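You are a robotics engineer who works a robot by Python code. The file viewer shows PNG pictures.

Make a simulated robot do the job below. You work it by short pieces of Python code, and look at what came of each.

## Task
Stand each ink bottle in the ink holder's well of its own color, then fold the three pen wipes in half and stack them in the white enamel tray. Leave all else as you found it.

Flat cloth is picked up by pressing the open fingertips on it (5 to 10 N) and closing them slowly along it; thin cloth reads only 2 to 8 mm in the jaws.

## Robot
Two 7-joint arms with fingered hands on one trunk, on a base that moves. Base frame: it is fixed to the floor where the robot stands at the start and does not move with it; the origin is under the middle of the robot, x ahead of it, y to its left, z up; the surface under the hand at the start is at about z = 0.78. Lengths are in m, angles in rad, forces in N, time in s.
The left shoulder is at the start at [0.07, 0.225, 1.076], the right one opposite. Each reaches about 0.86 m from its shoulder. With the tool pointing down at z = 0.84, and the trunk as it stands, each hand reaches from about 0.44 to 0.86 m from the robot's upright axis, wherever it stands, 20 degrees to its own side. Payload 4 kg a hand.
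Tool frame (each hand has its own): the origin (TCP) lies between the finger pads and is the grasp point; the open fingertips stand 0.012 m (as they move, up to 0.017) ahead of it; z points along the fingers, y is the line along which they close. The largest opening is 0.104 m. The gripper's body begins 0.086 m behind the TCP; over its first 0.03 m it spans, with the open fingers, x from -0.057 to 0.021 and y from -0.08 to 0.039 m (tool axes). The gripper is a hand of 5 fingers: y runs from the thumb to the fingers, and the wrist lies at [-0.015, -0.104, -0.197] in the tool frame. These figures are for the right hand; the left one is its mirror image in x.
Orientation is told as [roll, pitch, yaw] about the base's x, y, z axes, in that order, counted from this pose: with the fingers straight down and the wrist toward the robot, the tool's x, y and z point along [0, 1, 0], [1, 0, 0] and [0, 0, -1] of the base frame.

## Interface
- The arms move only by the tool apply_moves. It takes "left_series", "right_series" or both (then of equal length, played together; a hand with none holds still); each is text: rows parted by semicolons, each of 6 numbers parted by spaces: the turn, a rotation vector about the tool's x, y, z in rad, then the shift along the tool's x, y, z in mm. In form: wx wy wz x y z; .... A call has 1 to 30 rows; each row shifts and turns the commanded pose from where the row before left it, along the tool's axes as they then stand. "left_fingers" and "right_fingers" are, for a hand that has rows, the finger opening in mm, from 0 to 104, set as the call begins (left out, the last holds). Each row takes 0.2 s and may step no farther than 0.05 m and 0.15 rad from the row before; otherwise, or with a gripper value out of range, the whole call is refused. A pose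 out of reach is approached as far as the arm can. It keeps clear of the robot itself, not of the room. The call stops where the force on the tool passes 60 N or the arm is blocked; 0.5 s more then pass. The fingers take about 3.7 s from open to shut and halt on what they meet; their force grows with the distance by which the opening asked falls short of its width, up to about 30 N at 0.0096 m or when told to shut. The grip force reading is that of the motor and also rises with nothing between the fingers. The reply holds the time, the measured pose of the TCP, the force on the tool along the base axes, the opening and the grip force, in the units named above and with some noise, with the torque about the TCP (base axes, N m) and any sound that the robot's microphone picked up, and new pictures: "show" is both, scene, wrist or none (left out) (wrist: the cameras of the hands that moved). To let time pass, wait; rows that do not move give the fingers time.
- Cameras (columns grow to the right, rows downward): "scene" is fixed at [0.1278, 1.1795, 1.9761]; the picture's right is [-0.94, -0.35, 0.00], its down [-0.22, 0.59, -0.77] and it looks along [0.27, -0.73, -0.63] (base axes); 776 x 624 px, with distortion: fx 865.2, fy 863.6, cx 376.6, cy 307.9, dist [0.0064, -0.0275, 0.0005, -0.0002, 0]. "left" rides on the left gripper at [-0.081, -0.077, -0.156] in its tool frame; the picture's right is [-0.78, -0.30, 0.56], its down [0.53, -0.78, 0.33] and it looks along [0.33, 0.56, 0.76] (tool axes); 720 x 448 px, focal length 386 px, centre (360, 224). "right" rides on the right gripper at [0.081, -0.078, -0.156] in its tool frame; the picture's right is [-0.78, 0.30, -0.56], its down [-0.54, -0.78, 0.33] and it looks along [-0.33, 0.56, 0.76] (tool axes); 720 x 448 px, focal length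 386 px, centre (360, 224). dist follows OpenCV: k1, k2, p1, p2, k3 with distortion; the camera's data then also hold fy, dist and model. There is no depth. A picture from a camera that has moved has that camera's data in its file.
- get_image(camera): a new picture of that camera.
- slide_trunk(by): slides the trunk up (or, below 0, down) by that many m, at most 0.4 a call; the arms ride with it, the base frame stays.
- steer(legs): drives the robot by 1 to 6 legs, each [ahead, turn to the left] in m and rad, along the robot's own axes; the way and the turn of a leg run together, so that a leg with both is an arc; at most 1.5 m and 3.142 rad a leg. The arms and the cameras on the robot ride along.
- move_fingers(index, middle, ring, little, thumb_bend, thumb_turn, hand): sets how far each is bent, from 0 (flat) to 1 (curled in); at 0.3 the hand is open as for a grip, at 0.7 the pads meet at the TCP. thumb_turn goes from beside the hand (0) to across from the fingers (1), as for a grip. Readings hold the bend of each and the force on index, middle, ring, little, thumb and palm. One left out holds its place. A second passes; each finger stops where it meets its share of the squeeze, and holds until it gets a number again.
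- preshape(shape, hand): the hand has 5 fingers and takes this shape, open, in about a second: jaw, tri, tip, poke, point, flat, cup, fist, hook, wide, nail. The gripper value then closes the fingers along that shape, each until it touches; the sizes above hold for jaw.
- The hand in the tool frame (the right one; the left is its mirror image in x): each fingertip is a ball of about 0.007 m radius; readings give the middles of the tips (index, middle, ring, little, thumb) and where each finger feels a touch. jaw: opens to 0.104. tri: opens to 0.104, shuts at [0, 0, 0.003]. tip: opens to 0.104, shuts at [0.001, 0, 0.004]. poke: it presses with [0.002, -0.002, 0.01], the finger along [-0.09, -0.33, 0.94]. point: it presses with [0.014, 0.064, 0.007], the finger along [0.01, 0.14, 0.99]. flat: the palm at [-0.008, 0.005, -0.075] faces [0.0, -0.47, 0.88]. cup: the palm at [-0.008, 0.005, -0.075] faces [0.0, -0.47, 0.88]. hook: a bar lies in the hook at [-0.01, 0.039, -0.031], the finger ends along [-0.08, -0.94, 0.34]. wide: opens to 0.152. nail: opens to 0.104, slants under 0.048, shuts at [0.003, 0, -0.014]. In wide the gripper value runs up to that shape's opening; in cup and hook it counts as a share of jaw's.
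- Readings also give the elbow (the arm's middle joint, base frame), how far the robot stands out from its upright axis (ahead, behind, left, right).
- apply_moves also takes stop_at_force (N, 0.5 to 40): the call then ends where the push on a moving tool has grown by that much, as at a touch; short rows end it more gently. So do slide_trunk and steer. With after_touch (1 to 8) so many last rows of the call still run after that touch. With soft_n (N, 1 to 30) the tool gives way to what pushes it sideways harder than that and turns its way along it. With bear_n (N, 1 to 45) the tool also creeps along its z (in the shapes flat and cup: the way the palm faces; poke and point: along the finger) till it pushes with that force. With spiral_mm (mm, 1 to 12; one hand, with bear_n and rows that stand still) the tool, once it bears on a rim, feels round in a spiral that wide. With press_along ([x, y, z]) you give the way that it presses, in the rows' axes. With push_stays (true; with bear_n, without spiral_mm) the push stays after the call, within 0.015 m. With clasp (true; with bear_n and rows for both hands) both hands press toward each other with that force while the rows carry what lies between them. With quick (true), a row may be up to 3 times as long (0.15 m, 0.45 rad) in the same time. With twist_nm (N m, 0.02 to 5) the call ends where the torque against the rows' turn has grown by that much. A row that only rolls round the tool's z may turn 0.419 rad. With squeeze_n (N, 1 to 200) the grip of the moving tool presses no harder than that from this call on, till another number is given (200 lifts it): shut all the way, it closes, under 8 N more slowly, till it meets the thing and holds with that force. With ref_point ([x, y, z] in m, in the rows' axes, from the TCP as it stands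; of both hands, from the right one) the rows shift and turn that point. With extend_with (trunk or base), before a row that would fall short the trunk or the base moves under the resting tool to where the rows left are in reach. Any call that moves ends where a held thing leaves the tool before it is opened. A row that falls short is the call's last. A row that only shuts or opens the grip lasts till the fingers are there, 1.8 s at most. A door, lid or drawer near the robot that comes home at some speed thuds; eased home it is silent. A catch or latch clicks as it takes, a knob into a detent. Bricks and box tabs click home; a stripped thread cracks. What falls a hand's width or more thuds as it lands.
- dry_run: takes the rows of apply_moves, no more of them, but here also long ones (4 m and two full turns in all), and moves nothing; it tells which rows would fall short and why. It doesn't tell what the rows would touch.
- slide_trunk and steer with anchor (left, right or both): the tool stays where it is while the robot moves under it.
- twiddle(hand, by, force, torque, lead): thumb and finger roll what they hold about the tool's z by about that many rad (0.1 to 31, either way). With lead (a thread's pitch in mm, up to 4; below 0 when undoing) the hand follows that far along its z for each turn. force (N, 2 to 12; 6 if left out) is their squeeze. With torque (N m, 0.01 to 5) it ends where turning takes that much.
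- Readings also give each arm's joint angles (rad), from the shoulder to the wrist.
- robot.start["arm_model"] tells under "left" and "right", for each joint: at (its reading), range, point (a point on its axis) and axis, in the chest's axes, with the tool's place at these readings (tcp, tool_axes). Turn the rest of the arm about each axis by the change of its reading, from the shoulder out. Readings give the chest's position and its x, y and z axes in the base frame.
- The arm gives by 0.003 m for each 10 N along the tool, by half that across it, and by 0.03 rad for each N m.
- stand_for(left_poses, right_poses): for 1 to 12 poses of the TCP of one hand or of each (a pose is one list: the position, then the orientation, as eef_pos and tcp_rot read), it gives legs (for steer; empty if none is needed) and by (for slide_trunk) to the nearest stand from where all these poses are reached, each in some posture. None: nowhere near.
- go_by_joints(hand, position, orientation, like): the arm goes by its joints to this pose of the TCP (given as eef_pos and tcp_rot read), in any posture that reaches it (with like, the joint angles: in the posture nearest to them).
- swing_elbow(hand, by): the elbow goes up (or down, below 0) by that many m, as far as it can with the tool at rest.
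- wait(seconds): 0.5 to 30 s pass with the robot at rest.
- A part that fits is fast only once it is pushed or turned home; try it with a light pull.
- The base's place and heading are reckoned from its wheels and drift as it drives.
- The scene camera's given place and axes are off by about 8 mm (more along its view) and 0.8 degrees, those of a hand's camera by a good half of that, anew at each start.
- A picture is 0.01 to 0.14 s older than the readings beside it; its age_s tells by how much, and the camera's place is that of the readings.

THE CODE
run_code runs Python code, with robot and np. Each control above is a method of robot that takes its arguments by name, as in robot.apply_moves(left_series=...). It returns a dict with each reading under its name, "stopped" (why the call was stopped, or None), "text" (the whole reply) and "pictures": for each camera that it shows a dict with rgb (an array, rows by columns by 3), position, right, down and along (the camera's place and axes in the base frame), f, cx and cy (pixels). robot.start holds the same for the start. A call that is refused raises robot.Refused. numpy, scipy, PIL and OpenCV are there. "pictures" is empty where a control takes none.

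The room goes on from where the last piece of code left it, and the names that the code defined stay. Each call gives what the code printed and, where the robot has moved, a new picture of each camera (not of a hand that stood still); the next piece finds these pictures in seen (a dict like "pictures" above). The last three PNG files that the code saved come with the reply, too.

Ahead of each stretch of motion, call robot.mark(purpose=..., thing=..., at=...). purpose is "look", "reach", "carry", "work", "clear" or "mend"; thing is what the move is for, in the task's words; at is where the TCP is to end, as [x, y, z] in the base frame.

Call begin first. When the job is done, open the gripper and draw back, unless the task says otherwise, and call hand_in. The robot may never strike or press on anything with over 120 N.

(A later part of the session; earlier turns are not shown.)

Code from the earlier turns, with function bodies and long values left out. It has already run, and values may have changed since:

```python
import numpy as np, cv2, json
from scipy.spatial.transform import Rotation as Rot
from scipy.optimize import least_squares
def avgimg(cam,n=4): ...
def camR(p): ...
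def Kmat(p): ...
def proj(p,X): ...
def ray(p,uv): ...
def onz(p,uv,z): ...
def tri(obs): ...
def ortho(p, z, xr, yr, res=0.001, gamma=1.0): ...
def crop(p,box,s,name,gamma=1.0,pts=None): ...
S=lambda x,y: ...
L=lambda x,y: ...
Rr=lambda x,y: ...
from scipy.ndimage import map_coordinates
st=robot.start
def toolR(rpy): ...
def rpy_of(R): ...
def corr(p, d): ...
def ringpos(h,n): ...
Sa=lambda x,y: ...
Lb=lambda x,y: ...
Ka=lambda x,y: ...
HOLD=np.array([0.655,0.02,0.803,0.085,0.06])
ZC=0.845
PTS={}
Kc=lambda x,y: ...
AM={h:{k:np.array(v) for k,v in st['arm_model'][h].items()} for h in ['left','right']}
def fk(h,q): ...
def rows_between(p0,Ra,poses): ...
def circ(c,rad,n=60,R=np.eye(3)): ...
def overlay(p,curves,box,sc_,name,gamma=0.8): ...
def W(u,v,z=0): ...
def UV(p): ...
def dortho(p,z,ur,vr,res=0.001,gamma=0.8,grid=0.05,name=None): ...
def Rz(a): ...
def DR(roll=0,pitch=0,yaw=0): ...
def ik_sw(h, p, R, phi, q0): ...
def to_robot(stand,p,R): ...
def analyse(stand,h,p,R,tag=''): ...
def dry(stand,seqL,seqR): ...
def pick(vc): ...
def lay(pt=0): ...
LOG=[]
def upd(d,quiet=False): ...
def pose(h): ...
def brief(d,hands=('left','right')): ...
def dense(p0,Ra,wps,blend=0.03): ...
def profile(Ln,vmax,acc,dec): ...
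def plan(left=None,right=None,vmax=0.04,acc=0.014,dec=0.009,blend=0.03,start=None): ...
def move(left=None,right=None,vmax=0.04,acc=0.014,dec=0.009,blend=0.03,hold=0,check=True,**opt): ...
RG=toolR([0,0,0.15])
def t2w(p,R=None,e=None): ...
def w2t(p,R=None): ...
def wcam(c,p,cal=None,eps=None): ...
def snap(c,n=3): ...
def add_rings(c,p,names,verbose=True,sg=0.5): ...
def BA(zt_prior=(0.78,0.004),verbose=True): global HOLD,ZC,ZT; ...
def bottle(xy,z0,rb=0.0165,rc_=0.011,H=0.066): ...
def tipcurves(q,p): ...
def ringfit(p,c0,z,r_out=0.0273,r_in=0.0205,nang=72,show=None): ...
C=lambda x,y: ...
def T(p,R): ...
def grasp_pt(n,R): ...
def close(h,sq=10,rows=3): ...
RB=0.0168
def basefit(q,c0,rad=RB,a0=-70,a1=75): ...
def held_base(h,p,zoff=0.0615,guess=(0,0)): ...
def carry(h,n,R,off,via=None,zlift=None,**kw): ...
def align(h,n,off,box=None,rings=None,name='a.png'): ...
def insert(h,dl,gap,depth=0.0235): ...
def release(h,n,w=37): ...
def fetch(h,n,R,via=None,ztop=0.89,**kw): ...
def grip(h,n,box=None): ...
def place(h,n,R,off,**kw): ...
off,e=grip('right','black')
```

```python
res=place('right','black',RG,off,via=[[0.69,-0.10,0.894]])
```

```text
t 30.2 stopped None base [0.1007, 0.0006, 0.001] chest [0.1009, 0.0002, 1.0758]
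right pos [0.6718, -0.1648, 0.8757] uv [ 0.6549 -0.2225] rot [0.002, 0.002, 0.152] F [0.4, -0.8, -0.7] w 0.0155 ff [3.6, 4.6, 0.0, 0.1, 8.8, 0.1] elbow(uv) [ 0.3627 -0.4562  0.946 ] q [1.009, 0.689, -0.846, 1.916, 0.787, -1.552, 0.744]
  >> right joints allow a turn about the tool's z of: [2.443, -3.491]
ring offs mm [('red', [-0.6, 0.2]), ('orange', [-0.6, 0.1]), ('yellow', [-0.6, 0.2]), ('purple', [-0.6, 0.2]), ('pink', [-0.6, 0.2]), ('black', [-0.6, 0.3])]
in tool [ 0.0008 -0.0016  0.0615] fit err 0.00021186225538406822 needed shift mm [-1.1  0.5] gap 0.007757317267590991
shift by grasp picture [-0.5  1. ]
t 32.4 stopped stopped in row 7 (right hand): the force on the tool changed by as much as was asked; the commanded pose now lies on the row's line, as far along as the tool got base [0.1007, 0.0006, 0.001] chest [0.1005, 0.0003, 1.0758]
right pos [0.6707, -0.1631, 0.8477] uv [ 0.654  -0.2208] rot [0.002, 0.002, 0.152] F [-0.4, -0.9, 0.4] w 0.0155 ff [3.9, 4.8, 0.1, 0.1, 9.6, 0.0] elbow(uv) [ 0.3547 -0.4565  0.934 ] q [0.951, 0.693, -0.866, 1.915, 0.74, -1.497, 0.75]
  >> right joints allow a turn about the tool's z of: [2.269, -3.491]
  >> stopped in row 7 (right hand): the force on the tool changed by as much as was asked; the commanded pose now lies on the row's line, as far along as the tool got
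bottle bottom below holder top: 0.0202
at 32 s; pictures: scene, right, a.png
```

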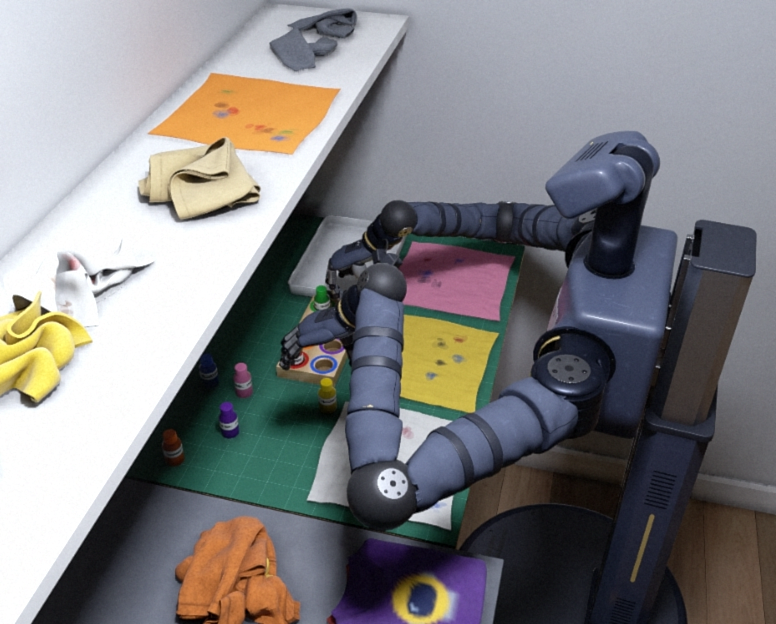

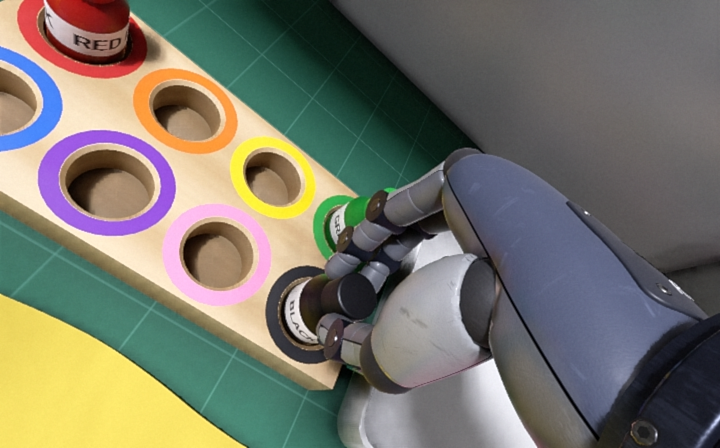

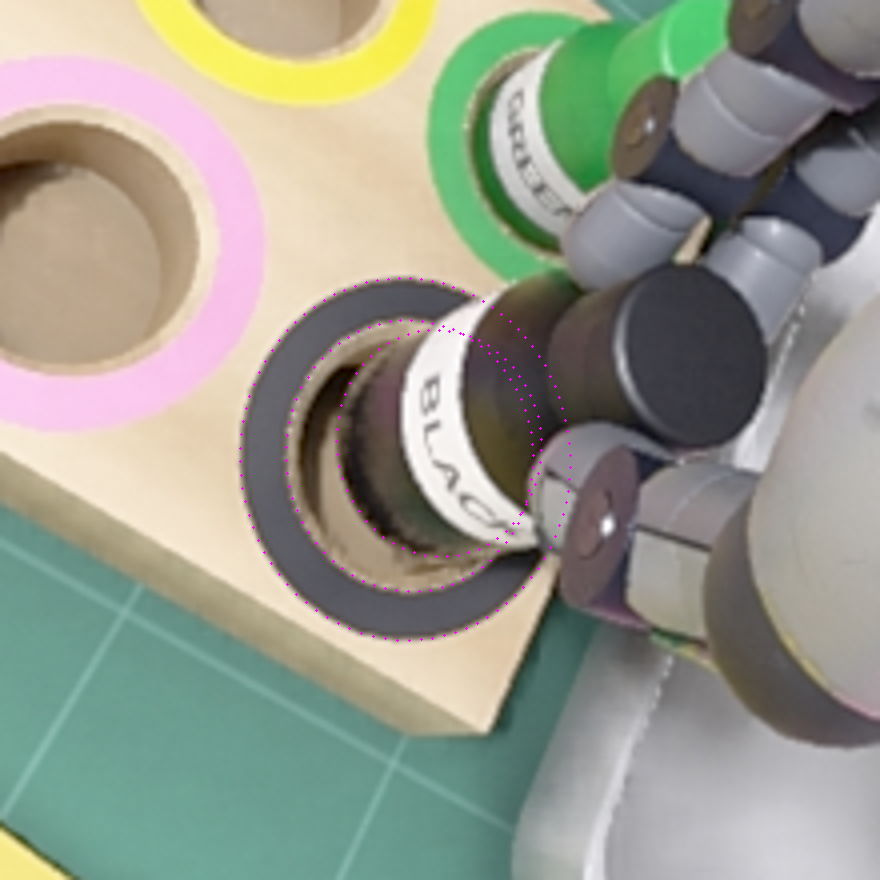

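```python
def jac(h,q):
    t,R,P,Ax=fk(h,q); return np.r_[np.cross(Ax,t-P).T,Ax.T],t,R,P
def swivel(h,q):
    _,_,P,_=fk(h,q); Sh,E,Wr=P[1],P[3],P[5]; n=(Wr-Sh)/np.linalg.norm(Wr-Sh); dn=np.array([0,0,-1.]); dn-=n*(dn@n); dn/=np.linalg.norm(dn)
    out=(1 if h=='left' else -1)*np.cross(n,dn); e=E-Sh; return np.degrees(np.arctan2(e@out,e@dn))
def track(h,q,p1,R1,n=20,k=0,qr=None):
    q=np.array(q,float); _,t0,Ra,_=jac(h,q); w=Rot.from_matrix(R1@Ra.T).as_rotvec()
    for i in range(1,n+1):
        pt=t0+(p1-t0)*i/n; Rt=Rot.from_rotvec(w*i/n).as_matrix()@Ra
        for it in range(2):
            J,t,R,P=jac(h,q); Jp=np.linalg.pinv(J); dq=Jp@np.r_[pt-t,Rot.from_matrix(Rt@R.T).as_rotvec()]
            if k and it==0: dq+=k*(np.eye(7)-Jp@J)@(qr-q)
            q+=dq
    return q
Q=[np.array(st['right_joint angles'])]
for x in LOG:
    q=np.array(x['right_joint angles'])
    if np.abs(q-Q[-1]).max()>0.1: Q.append(q)
for a,b in zip(Q[:-1],Q[1:]):
    t,R,_,_=fk('right',b); qp=track('right',a,t,R); J=jac('right',b)[0]; nv=np.linalg.svd(J)[2][-1]; nv*=np.sign(nv[0])
    print(np.round(t,3),'swivel %.1f  pinv %.1f'%(swivel('right',b),swivel('right',qp)),'null.(q-q0) %.3f'%(nv@(b-Q[0])),'null.q %.3f'%(nv@b),np.round(nv,2))
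print('start',swivel('right',Q[0]),swivel('left',AM['left']['at']))
```

```text
[ 0.7   -0.135 -0.15 ] swivel 56.6  pinv 57.9 null.(q-q0) -0.074 null.q 1.247 [ 0.33  0.23 -0.66  0.    0.47  0.3   0.28]
[ 0.736 -0.133 -0.232] swivel 55.9  pinv 56.7 null.(q-q0) -0.099 null.q 1.275 [ 0.3   0.2  -0.7   0.    0.49  0.25  0.29]
[ 0.629 -0.16  -0.199] swivel 59.3  pinv 58.9 null.(q-q0) -0.074 null.q 1.223 [ 0.41  0.27 -0.65  0.    0.35  0.33  0.32]
[ 0.749 -0.052 -0.232] swivel 54.0  pinv 55.7 null.(q-q0) -0.150 null.q 1.283 [ 0.25  0.17 -0.69  0.    0.56  0.2   0.27]
[ 0.614  0.019 -0.2  ] swivel 56.6  pinv 55.2 null.(q-q0) -0.155 null.q 1.323 [ 0.4   0.23 -0.57  0.    0.48  0.27  0.4 ]
[ 0.738  0.016 -0.232] swivel 53.1  pinv 55.3 null.(q-q0) -0.186 null.q 1.284 [ 0.24  0.15 -0.69  0.    0.59  0.17  0.26]
[ 0.571 -0.165 -0.2  ] swivel 59.1  pinv 58.2 null.(q-q0) -0.136 null.q 1.145 [ 0.44  0.3  -0.63  0.    0.3   0.34  0.34]
start 64.86550362361044 75.23139192424225
at 32 s; pictures: none, as the robot has not moved
```

```python
d=release('right','black',36)
RLb=toolR([0,0,-0.2])
g=grasp_pt('yellow',RLb)+RLb@np.array([0,0.001,0])
robot.mark(purpose='reach',thing='yellow ink bottle',at=w2t(g).tolist())
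d=upd(robot.preshape(shape='tri',hand='left'))
P,Rc=t2w(*pose('right'))
d=move(right=[T([P[0],P[1],0.905],Rc),T([0.80,-0.31,0.915],RG)],left=[T(g+[0,0,0.075],RLb),T(g+[0,0,0.035],RLb)],left_fingers=40,blend=0.025)
L3=snap('left',3); R3=snap('right',3)
add_rings('left',L3,['blue','purple','orange','pink'])
q=wcam('left',L3)
overlay(q,sum([bottle(PTS['cap_'+n],ZC-0.066) for n in ['pink','purple','blue','yellow']],[])+tipcurves(q,L3),(200,0,560,400),3,'a.png',0.6)
```

```text
released: w 0.036 [0.0, 0.0, 0.0, 0.0, 0.1, 0.1] None
t 37.3 stopped None base [0.1007, 0.0006, 0.001] chest [0.1007, 0.0002, 1.0744]
left pos [0.613, 0.0991, 0.8771] uv [0.6193 0.0455] rot [-0.002, 0.0, -0.199] F [-0.7, 0.5, 1.5] w 0.0399 ff [0.1, 0.0, 0.0, 0.1, 0.1, 0.0] elbow(uv) [0.4616 0.3894 1.02  ] q [1.342, 0.717, -1.307, 2.096, 0.894, -1.47, 1.122]
right pos [0.8009, -0.3094, 0.9151] uv [ 0.771  -0.3778] rot [0.002, 0.002, 0.154] F [0.7, -0.7, -0.1] w 0.036 ff [0.0, 0.0, 0.0, 0.0, 0.1, 0.0] elbow(uv) [ 0.387  -0.4543  0.992 ] q [1.201, 0.672, -0.742, 1.246, 0.955, -1.367, 0.175]
  >> left joints allow a turn about the tool's z of: [3.84, -2.443]
  >> right joints allow a turn about the tool's z of: [1.92, -1.047]
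blue off mm [0.  0.7] r 0.0273 0.0204 144 0.06 True
purple off mm [0.2 0.8] r 0.0274 0.0204 144 0.08 True
orange off mm [-0.1  0.7] r 0.0274 0.0204 144 0.07 True
pink off mm [0.3 0.7] r 0.0276 0.0202 144 0.06 True
at 37 s; pictures: scene, right, left, a.png
```

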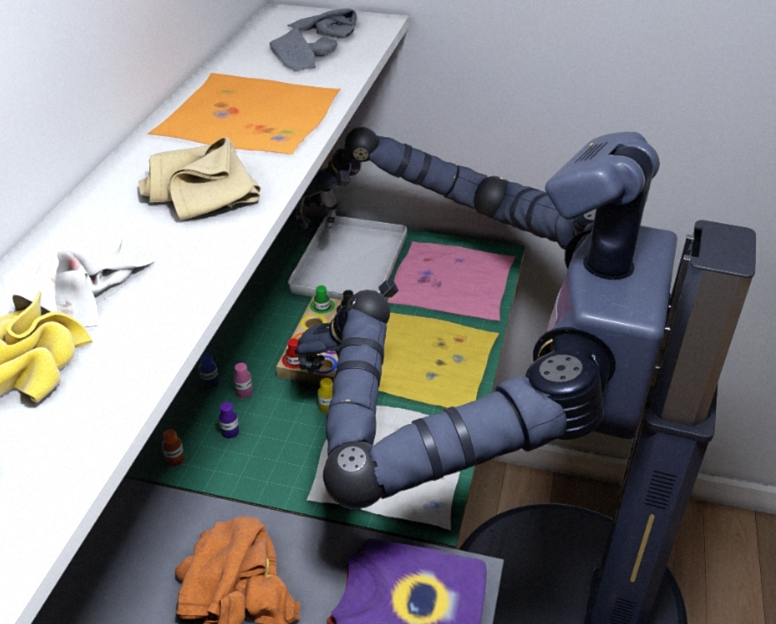

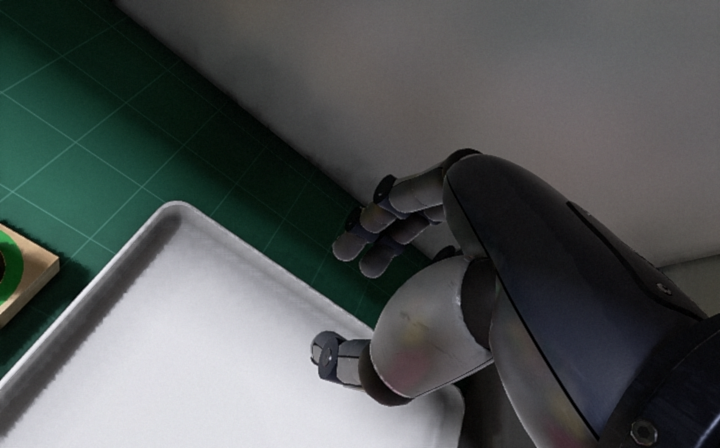

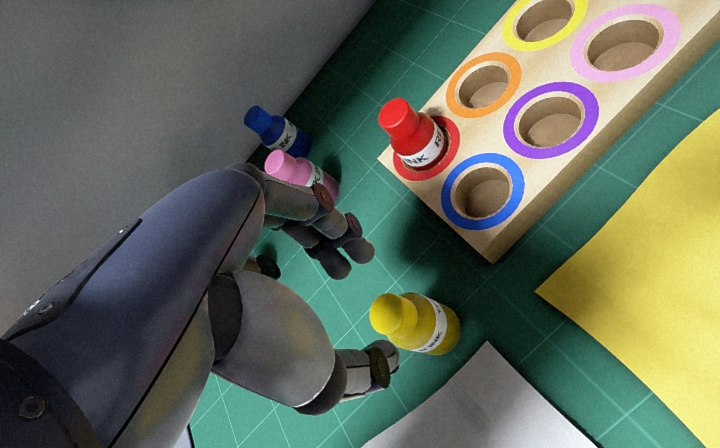

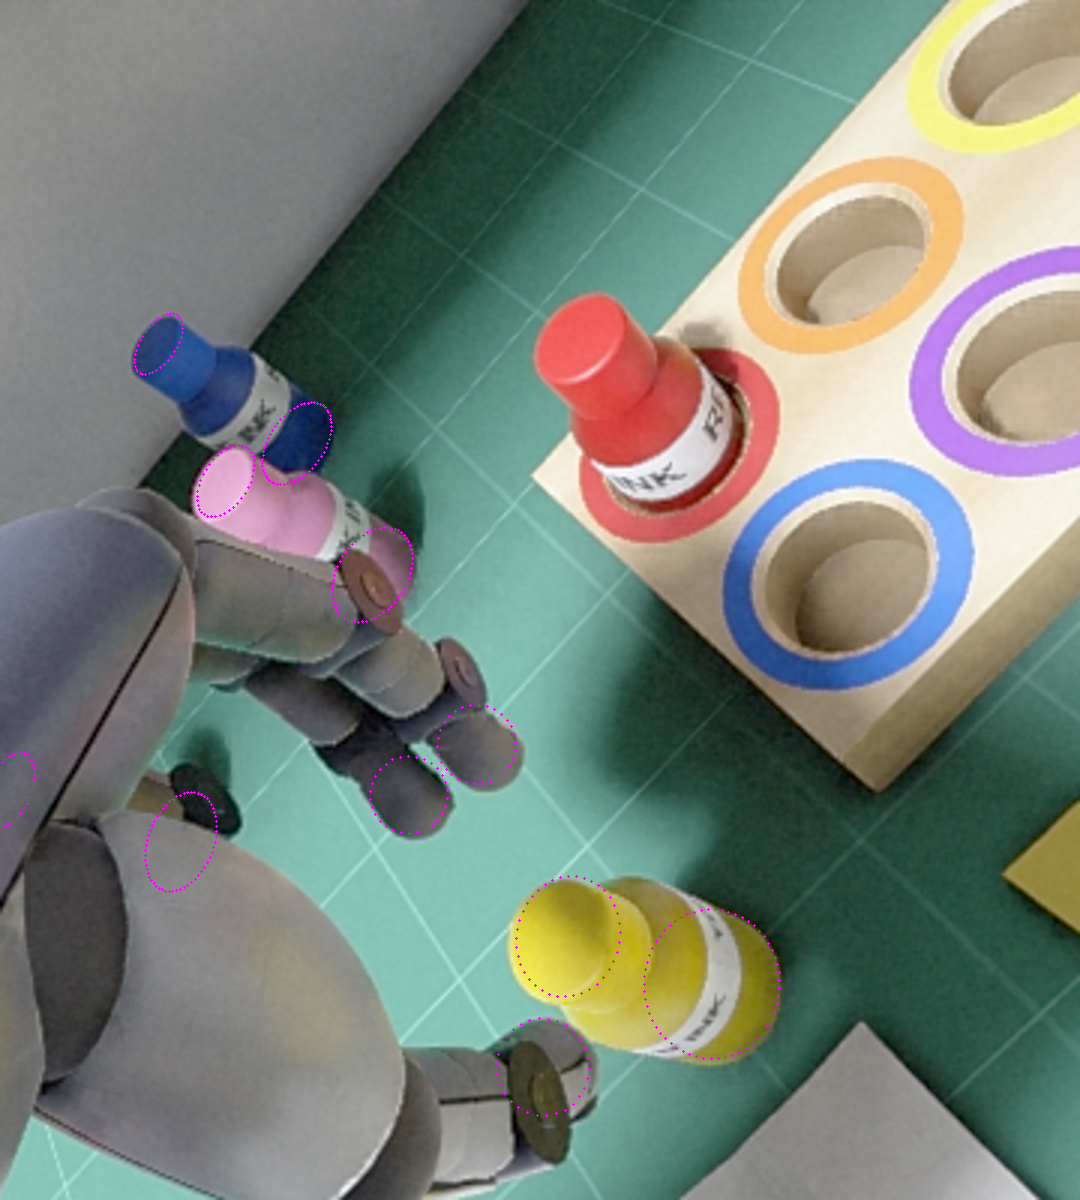

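```python
o=BA(verbose=False)
g=grasp_pt('yellow',RLb)+RLb@np.array([0,0.001,0])
d=move(left=[T(g,RLb)])
def basefit(q,c0,rad=RB,a0=-70,a1=70):
    img=np.asarray(q['rgb']).astype(float); img=255*(np.clip(img,0,255)/255)**0.6
    c=np.array(c0[:2],float); z=c0[2]
    for it in range(5):
        v=q['position'][:2]-c; th=np.arctan2(v[1],v[0])+np.radians(np.linspace(a0,a1,40)); w=0.0035 if it<2 else 0.0016
        rs=np.arange(rad-w,rad+w,0.0001); X=c[0]+np.outer(np.cos(th),rs); Y=c[1]+np.outer(np.sin(th),rs)
        uv=proj(q,np.stack([X.ravel(),Y.ravel(),np.full(X.size,z)],1))-0.5
        V=np.stack([map_coordinates(img[...,ch],[uv[:,1],uv[:,0]],order=1,mode='nearest') for ch in range(3)],1).reshape(len(th),len(rs),3)
        G=np.linalg.norm(V[:,6:]-V[:,:-6],axis=2); k=G.argmax(1); e=rs[k+3]
        E=np.stack([c[0]+e*np.cos(th),c[1]+e*np.sin(th)],1)
        o=least_squares(lambda x:np.hypot(*(E-x).T)-rad,c,loss='cauchy',f_scale=0.0003); c=o.x
    return np.array([c[0],c[1],z]),np.median(np.abs(o.fun))
off,e=grip('left','yellow')
```

```text
hold [0.6538 0.0147 0.8065 0.0824 0.0598] [0.0011 0.0009 0.0016 0.0025 0.0002] ZT 0.7822 ZC 0.8461 [0.0017 0.0017] rms 0.36 max 1.5 EP [-0.0008  0.0002 -0.0013]
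t 38.4 stopped None base [0.1007, 0.0006, 0.001] chest [0.1008, 0.0002, 1.0744]
left pos [0.6129, 0.0995, 0.8416] uv [0.6192 0.0459] rot [-0.002, 0.0, -0.197] F [-0.1, -0.1, 0.5] w 0.0399 ff [0.1, 0.0, 0.0, 0.1, 0.0, 0.0] elbow(uv) [0.4557 0.3909 1.002 ] q [1.271, 0.723, -1.344, 2.089, 0.806, -1.419, 1.136]
  >> left joints allow a turn about the tool's z of: [3.84, -1.92]
t 40.3 stopped None base [0.1007, 0.0006, 0.001] chest [0.1007, 0.0002, 1.0744]
left pos [0.6128, 0.0992, 0.8419] uv [0.6191 0.0456] rot [-0.002, 0.0, -0.199] F [-0.2, -0.1, 0.5] w 0.0151 ff [3.5, 4.1, 0.1, 0.0, 7.5, 0.1] elbow(uv) [0.4557 0.3909 1.002 ] q [1.271, 0.723, -1.342, 2.089, 0.806, -1.419, 1.136]
  >> left joints allow a turn about the tool's z of: [3.84, -1.92]
tips [[-0.0087, 0.0126, 0.0042], [0.0086, 0.0141, 0.0039], [-0.0001, -0.0166, 0.0021]]
base [0.6105 0.0998 0.7804] was [0.6124 0.099 ] in tool [ 0.0008 -0.0018  0.0615] 0.00010257048879602944
at 40 s; pictures: scene, left, g.png
```

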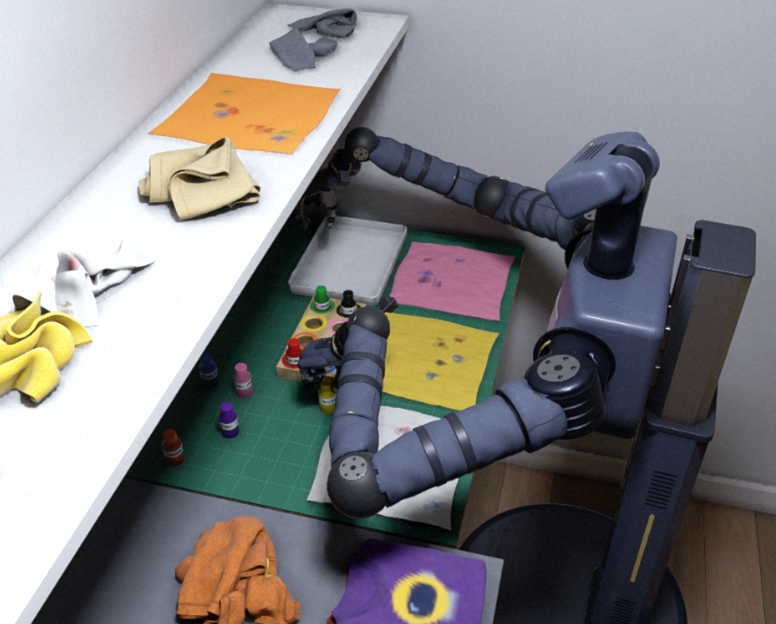

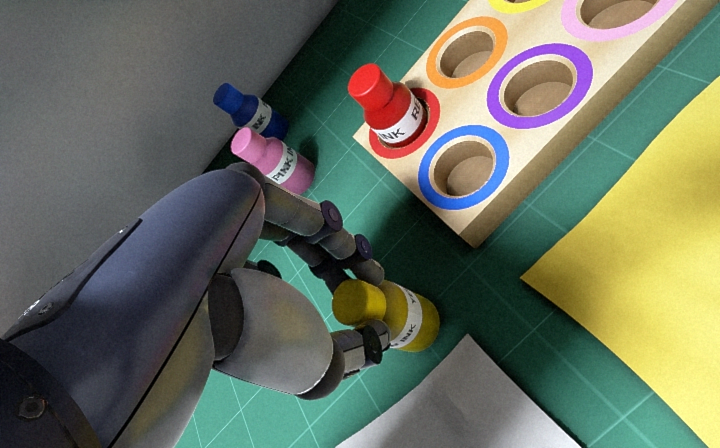

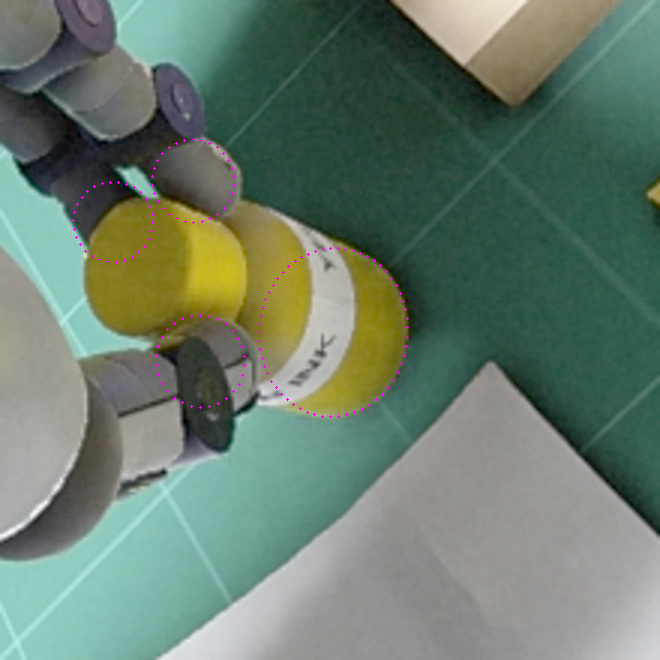

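```python
res=place('left','yellow',RLb,off,via=[[0.655,-0.005,0.894]])
```

```text
t 42.9 stopped None base [0.1007, 0.0006, 0.001] chest [0.1008, -0.0, 1.076]
left pos [0.7258, -0.1006, 0.8752] uv [ 0.7143 -0.1633] rot [0.005, 0.005, -0.201] F [-0.9, 0.5, 0.7] w 0.015 ff [4.8, 5.6, 0.0, 0.0, 9.3, 0.0] elbow(uv) [0.5147 0.1699 1.034 ] q [1.431, 0.024, -1.374, 1.257, 0.833, -1.365, 1.021]
  >> left joints allow a turn about the tool's z of: [1.571, -0.873]
ring offs mm [('orange', [0.0, -0.8]), ('yellow', [-0.1, -0.6]), ('green', [-0.0, -0.3]), ('pink', [0.1, -0.5]), ('black', [0.0, -0.3])]
in tool [ 0.0011 -0.0019  0.0615] fit err 0.00011271132153640832 needed shift mm [ 0.2 -0.9] gap 0.007215624558444156
shift by grasp picture [ 0.3 -0. ]
t 44.7 stopped None base [0.1007, 0.0006, 0.001] chest [0.1, 0.0003, 1.0762]
left pos [0.726, -0.0999, 0.8473] uv [ 0.7146 -0.1626] rot [0.004, 0.0, -0.199] F [-1.7, 0.2, 2.9] w 0.0151 ff [5.3, 6.5, 0.1, 0.1, 10.1, 0.1] elbow(uv) [0.5128 0.1711 1.018 ] q [1.382, 0.028, -1.395, 1.251, 0.789, -1.326, 1.035]
  >> left joints allow a turn about the tool's z of: [1.571, -0.873]
bottle bottom below holder top: 0.0207
at 45 s; pictures: scene, left, a.png
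```

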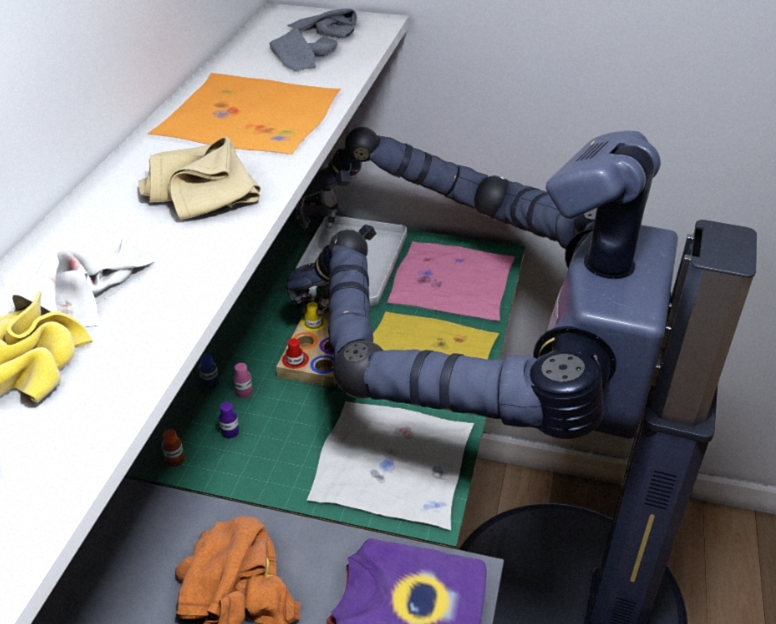

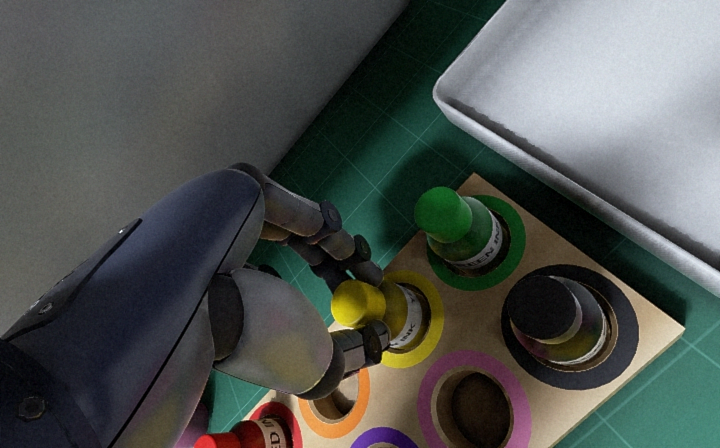

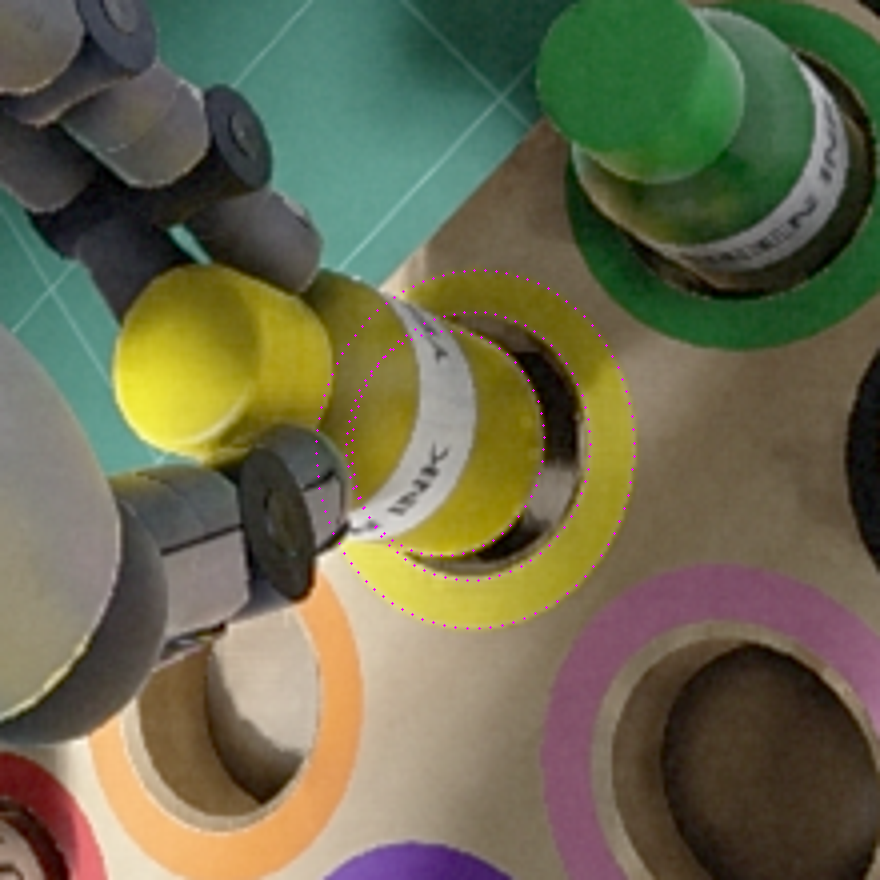

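```python
SC_A=avgimg('scene',8)
d=release('left','yellow',38)
d=fetch('left','orange',RLb,ztop=0.895)
off,e=grip('left','orange')
```

```text
released: w 0.0376 [0.1, 0.1, 0.1, 0.0, 0.1, 0.0] None
t 50.4 stopped None base [0.1007, 0.0006, 0.001] chest [0.1008, 0.0001, 1.0761]
left pos [0.8249, 0.313, 0.8393] uv [0.849  0.2401] rot [-0.004, -0.002, -0.202] F [-2.7, 0.2, 1.3] w 0.0376 ff [0.1, 0.0, 0.1, 0.1, 0.0, 0.0] elbow(uv) [0.4604 0.3875 1.012 ] q [1.292, 0.707, -1.155, 1.077, 1.203, -1.026, 0.127]
  >> left joints allow a turn about the tool's z of: [0.698, -1.745]
t 52.1 stopped None base [0.1007, 0.0006, 0.001] chest [0.1007, 0.0002, 1.0762]
left pos [0.8251, 0.313, 0.84] uv [0.8492 0.2401] rot [-0.004, -0.003, -0.201] F [-1.9, 0.1, 2.0] w 0.015 ff [2.7, 4.6, 0.0, 0.0, 6.8, 0.0] elbow(uv) [0.4604 0.3875 1.012 ] q [1.293, 0.707, -1.155, 1.079, 1.201, -1.025, 0.129]
  >> left joints allow a turn about the tool's z of: [0.698, -1.745]
tips [[-0.0095, 0.0114, 0.004], [0.0087, 0.0143, 0.0038], [-0.0004, -0.0178, 0.0028]]
base [0.8232 0.3142 0.7785] was [0.8241 0.3122] in tool [ 0.0019 -0.0021  0.0615] 0.00010154984874679966
at 52 s; pictures: scene, left, g.png
```

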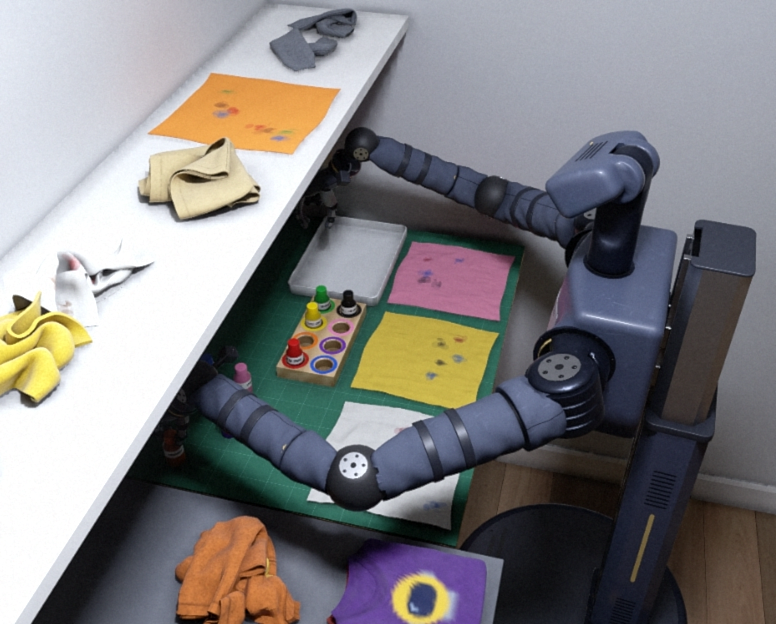

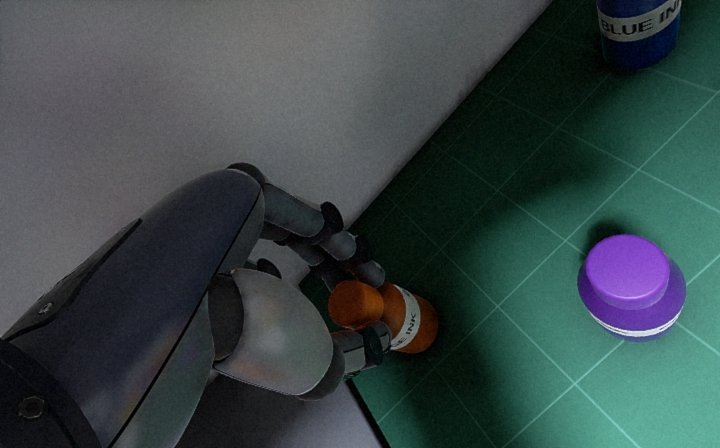

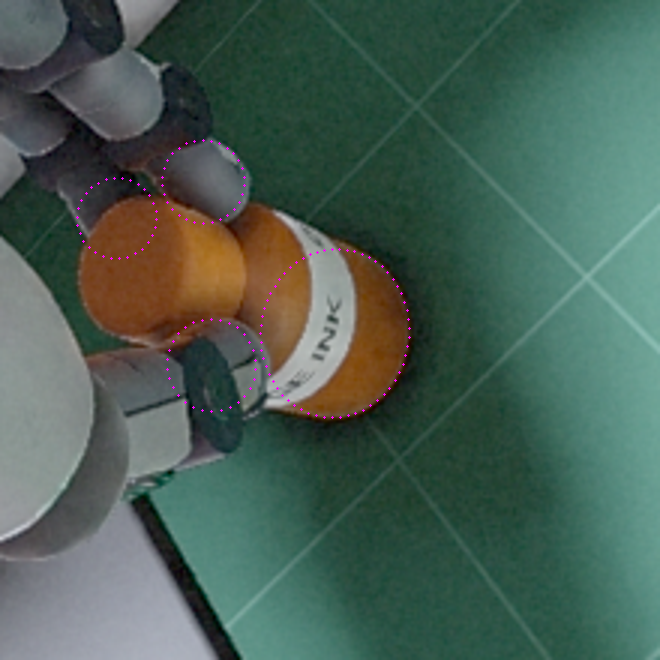

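```python
ZOFF=0.0615
def held_base(h,p,zoff=None,guess=(0,0)):
    q=wcam(h,p); P,R=t2w(*p['tool']); c0=P+R@np.array([guess[0],guess[1],0])-[0,0,ZOFF]
    c,e=basefit(q,c0); return c,R.T@(c-P),e
def grip(h,n,doclose=True):
    global ZOFF
    if doclose: d=close(h,10,1)
    ZOFF=pose(h)[0][2]-0.7805
    p=snap(h,3); c,off,e=held_base(h,p); print('base',c,'was',PTS['cap_'+n][:2],'in tool',off,e)
    q=wcam(h,p); uv=proj(q,c)[0]
    overlay(q,[circ(c,RB)]+tipcurves(q,p),(int(uv[0]-110),int(uv[1]-110),int(uv[0]+110),int(uv[1]+110)),3,'g.png',0.55)
    return off,e
off,e=grip('left','orange',False)
res=place('left','orange',RLb,off,zlift=0.928)
```

```text
base [0.8225 0.3137 0.7805] was [0.8241 0.3122] in tool [ 0.0012 -0.0026  0.0595] 9.547316145674598e-05
t 56.5 stopped None base [0.1007, 0.0006, 0.001] chest [0.1008, 0.0002, 1.0758]
left pos [0.7218, -0.0419, 0.8734] uv [ 0.7154 -0.1045] rot [-0.002, 0.0, -0.201] F [-1.1, 1.5, -1.7] w 0.0151 ff [3.6, 6.2, 0.0, 0.0, 8.9, 0.0] elbow(uv) [0.5159 0.229  1.028 ] q [1.41, 0.204, -1.363, 1.44, 0.846, -1.368, 1.018]
  >> left joints allow a turn about the tool's z of: [1.745, -1.396]
ring offs mm [('red', [0.3, -0.6]), ('orange', [0.3, -0.5]), ('yellow', [0.2, -0.4]), ('green', [0.3, -0.4]), ('purple', [0.4, -0.5]), ('pink', [0.4, -0.4]), ('black', [0.3, -0.3])]
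in tool [ 0.0011 -0.0047  0.0595] fit err 0.00013986949826779935 needed shift mm [2.2 0.1] gap 0.007400115574987209
shift by grasp picture [-0.2  0.9]
DISAGREE, not inserting
at 56 s; pictures: scene, left, g.png, a.png
```

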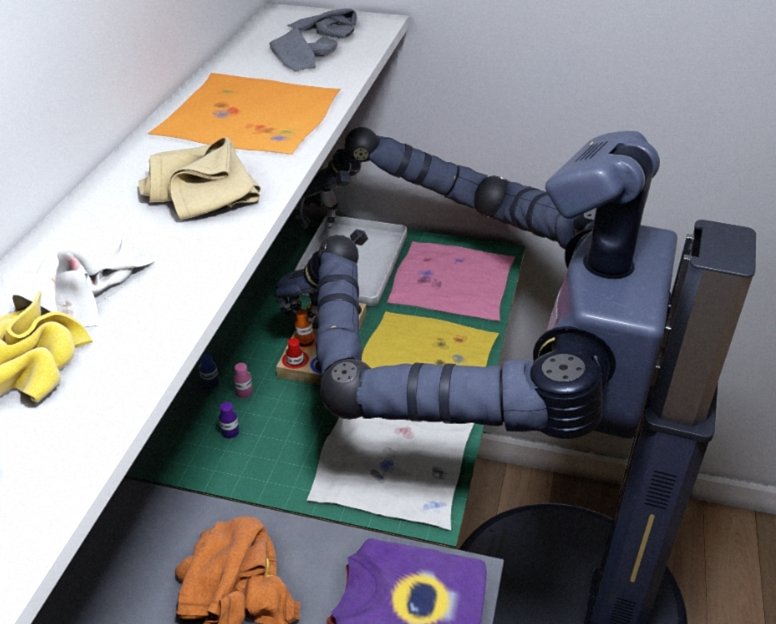

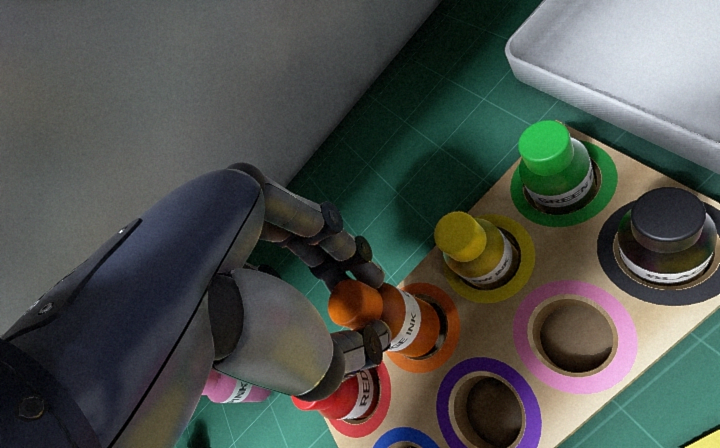

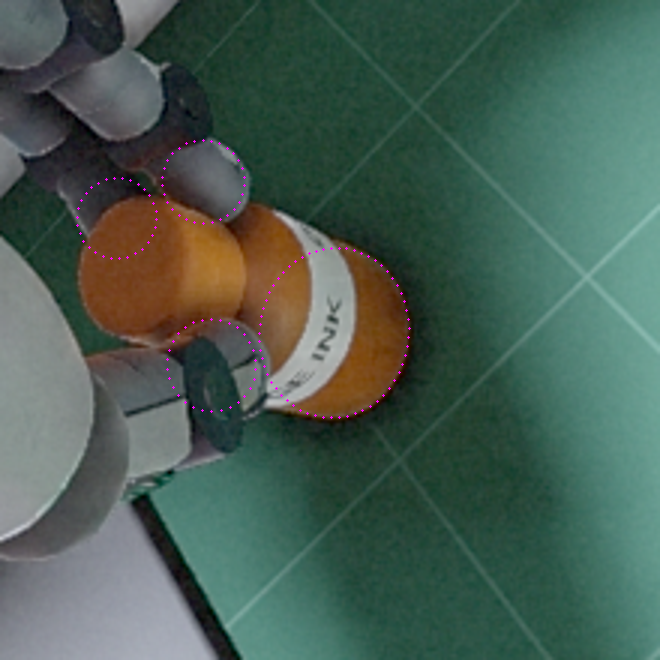

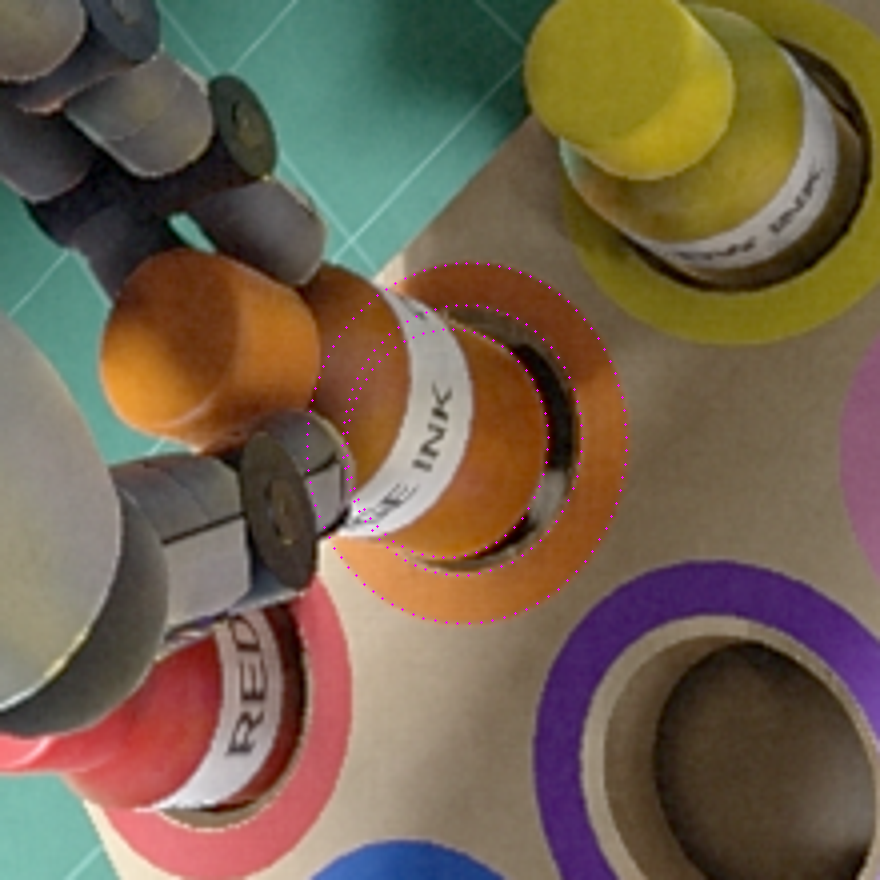

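```python
p,dl,dl0,gap=res
d=insert('left',np.array([0.0019,-0.0001]),gap)
```

```text
t 58.7 stopped stopped in row 7 (left hand): the force on the tool changed by as much as was asked; the commanded pose now lies on the row's line, as far along as the tool got base [0.1007, 0.0006, 0.001] chest [0.1005, 0.0001, 1.0758]
left pos [0.724, -0.0425, 0.8465] uv [ 0.7176 -0.1052] rot [0.0, 0.0, -0.201] F [-1.6, 0.4, -0.5] w 0.0155 ff [3.7, 6.8, 0.1, 0.0, 9.7, 0.0] elbow(uv) [0.5138 0.2282 1.013 ] q [1.365, 0.201, -1.381, 1.422, 0.805, -1.33, 1.023]
  >> left joints allow a turn about the tool's z of: [1.745, -1.396]
  >> stopped in row 7 (left hand): the force on the tool changed by as much as was asked; the commanded pose now lies on the row's line, as far along as the tool got
bottle bottom below holder top: 0.0195
at 59 s; pictures: scene, left
```

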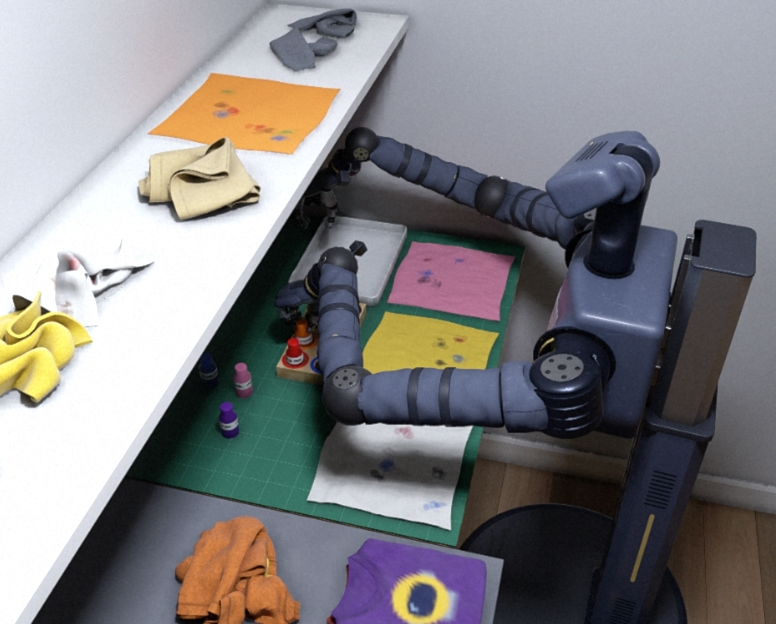

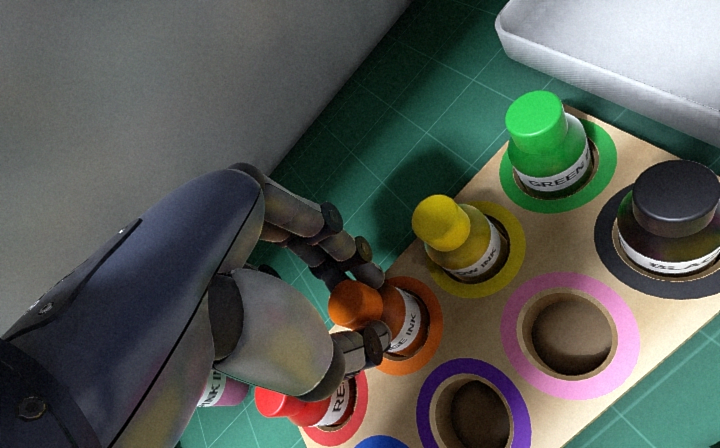

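```python
def grasp_pt(n,R): 
    c=PTS['cap_'+n].copy(); c[2]=ZC-0.004; return c+R@np.array([0,0.0005,0])
d=release('left','orange',37)
d=fetch('left','pink',RLb,ztop=0.892)
off,e=grip('left','pink')
```

```text
released: w 0.0374 [0.0, 0.0, 0.0, 0.0, 0.0, 0.1] None
t 62.6 stopped None base [0.1007, 0.0006, 0.001] chest [0.1009, 0.0001, 1.0752]
left pos [0.7868, 0.1147, 0.8426] uv [0.7938 0.0459] rot [0.002, -0.002, -0.195] F [-0.8, 0.8, -0.5] w 0.0374 ff [0.0, 0.0, 0.1, 0.0, 0.0, 0.1] elbow(uv) [0.4928 0.3214 1.0091] q [1.33, 0.489, -1.288, 1.36, 0.929, -1.169, 0.689]
  >> left joints allow a turn about the tool's z of: [1.396, -1.745]
t 64.3 stopped None base [0.1007, 0.0006, 0.001] chest [0.1007, 0.0001, 1.0752]
left pos [0.7866, 0.1147, 0.8429] uv [0.7936 0.0459] rot [0.002, -0.002, -0.195] F [-0.8, 0.8, -0.6] w 0.015 ff [3.4, 3.7, 0.1, 0.0, 6.9, 0.1] elbow(uv) [0.4928 0.3214 1.0091] q [1.33, 0.489, -1.288, 1.361, 0.929, -1.169, 0.691]
  >> left joints allow a turn about the tool's z of: [1.396, -1.745]
tips [[-0.0097, 0.0133, 0.0038], [0.0088, 0.0139, 0.0042], [-0.0002, -0.0164, 0.0026]]
base [0.7841 0.1142 0.7805] was [0.7848 0.114 ] in tool [-0.0003 -0.002   0.0624] 9.53539965960204e-05
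at 64 s; pictures: scene, left, g.png
```

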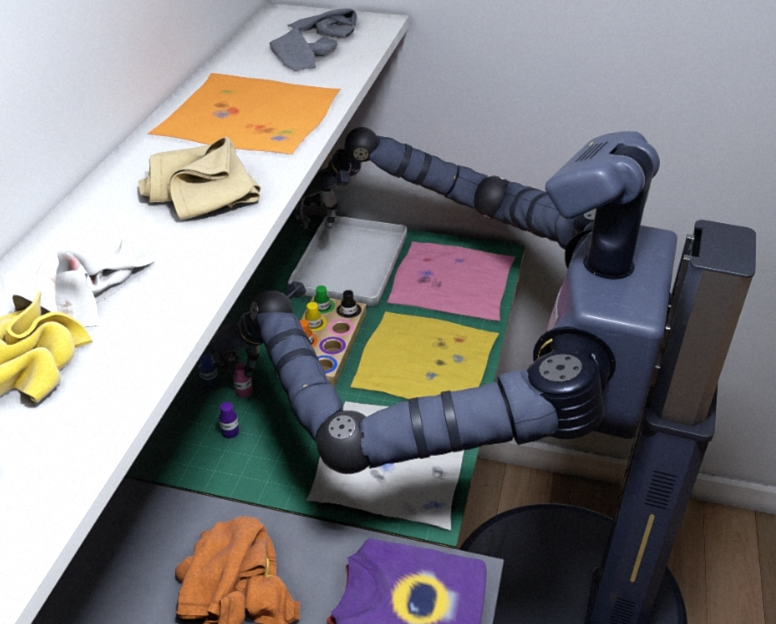

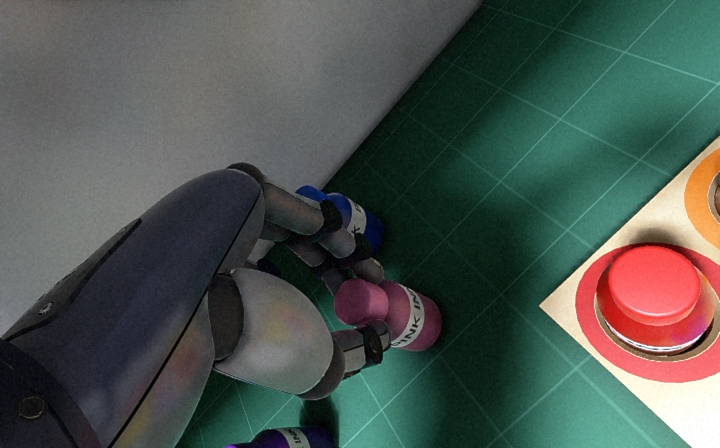

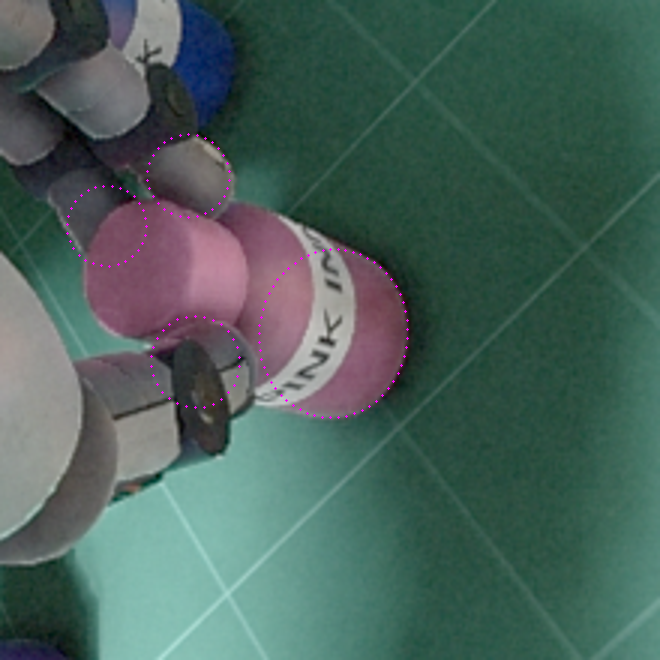

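```python
res=place('left','pink',RLb,off,zlift=0.93)
```

```text
t 67.4 stopped None base [0.1007, 0.0006, 0.001] chest [0.1009, 0.0001, 1.072]
left pos [0.6668, -0.1039, 0.8762] uv [ 0.6553 -0.1614] rot [0.002, -0.002, -0.195] F [-1.8, 1.5, 0.7] w 0.0146 ff [4.7, 5.5, 0.0, 0.0, 9.3, 0.0] elbow(uv) [0.5162 0.187  1.029 ] q [1.429, 0.075, -1.396, 1.511, 0.813, -1.487, 1.194]
  >> left joints allow a turn about the tool's z of: [2.094, -1.222]
ring offs mm [('green', [-0.2, -0.2]), ('purple', [-0.2, -0.6]), ('pink', [-0.0, -0.3])]
in tool [ 0.0001 -0.0017  0.0624] fit err 0.00010215124951631904 needed shift mm [-0.7 -1. ] gap 0.007297972650605278
shift by grasp picture [-0.3 -0.4]
t 69.2 stopped None base [0.1007, 0.0006, 0.001] chest [0.0999, 0.0004, 1.0722]
left pos [0.6656, -0.1047, 0.8481] uv [ 0.654  -0.1621] rot [0.002, -0.005, -0.196] F [-2.9, 0.8, 4.5] w 0.0146 ff [4.9, 6.1, 0.0, 0.0, 10.4, 0.1] elbow(uv) [0.5132 0.1871 1.012 ] q [1.379, 0.077, -1.424, 1.508, 0.763, -1.452, 1.21]
  >> left joints allow a turn about the tool's z of: [2.094, -1.222]
bottle bottom below holder top: 0.0208
at 69 s; pictures: scene, left, a.png
```

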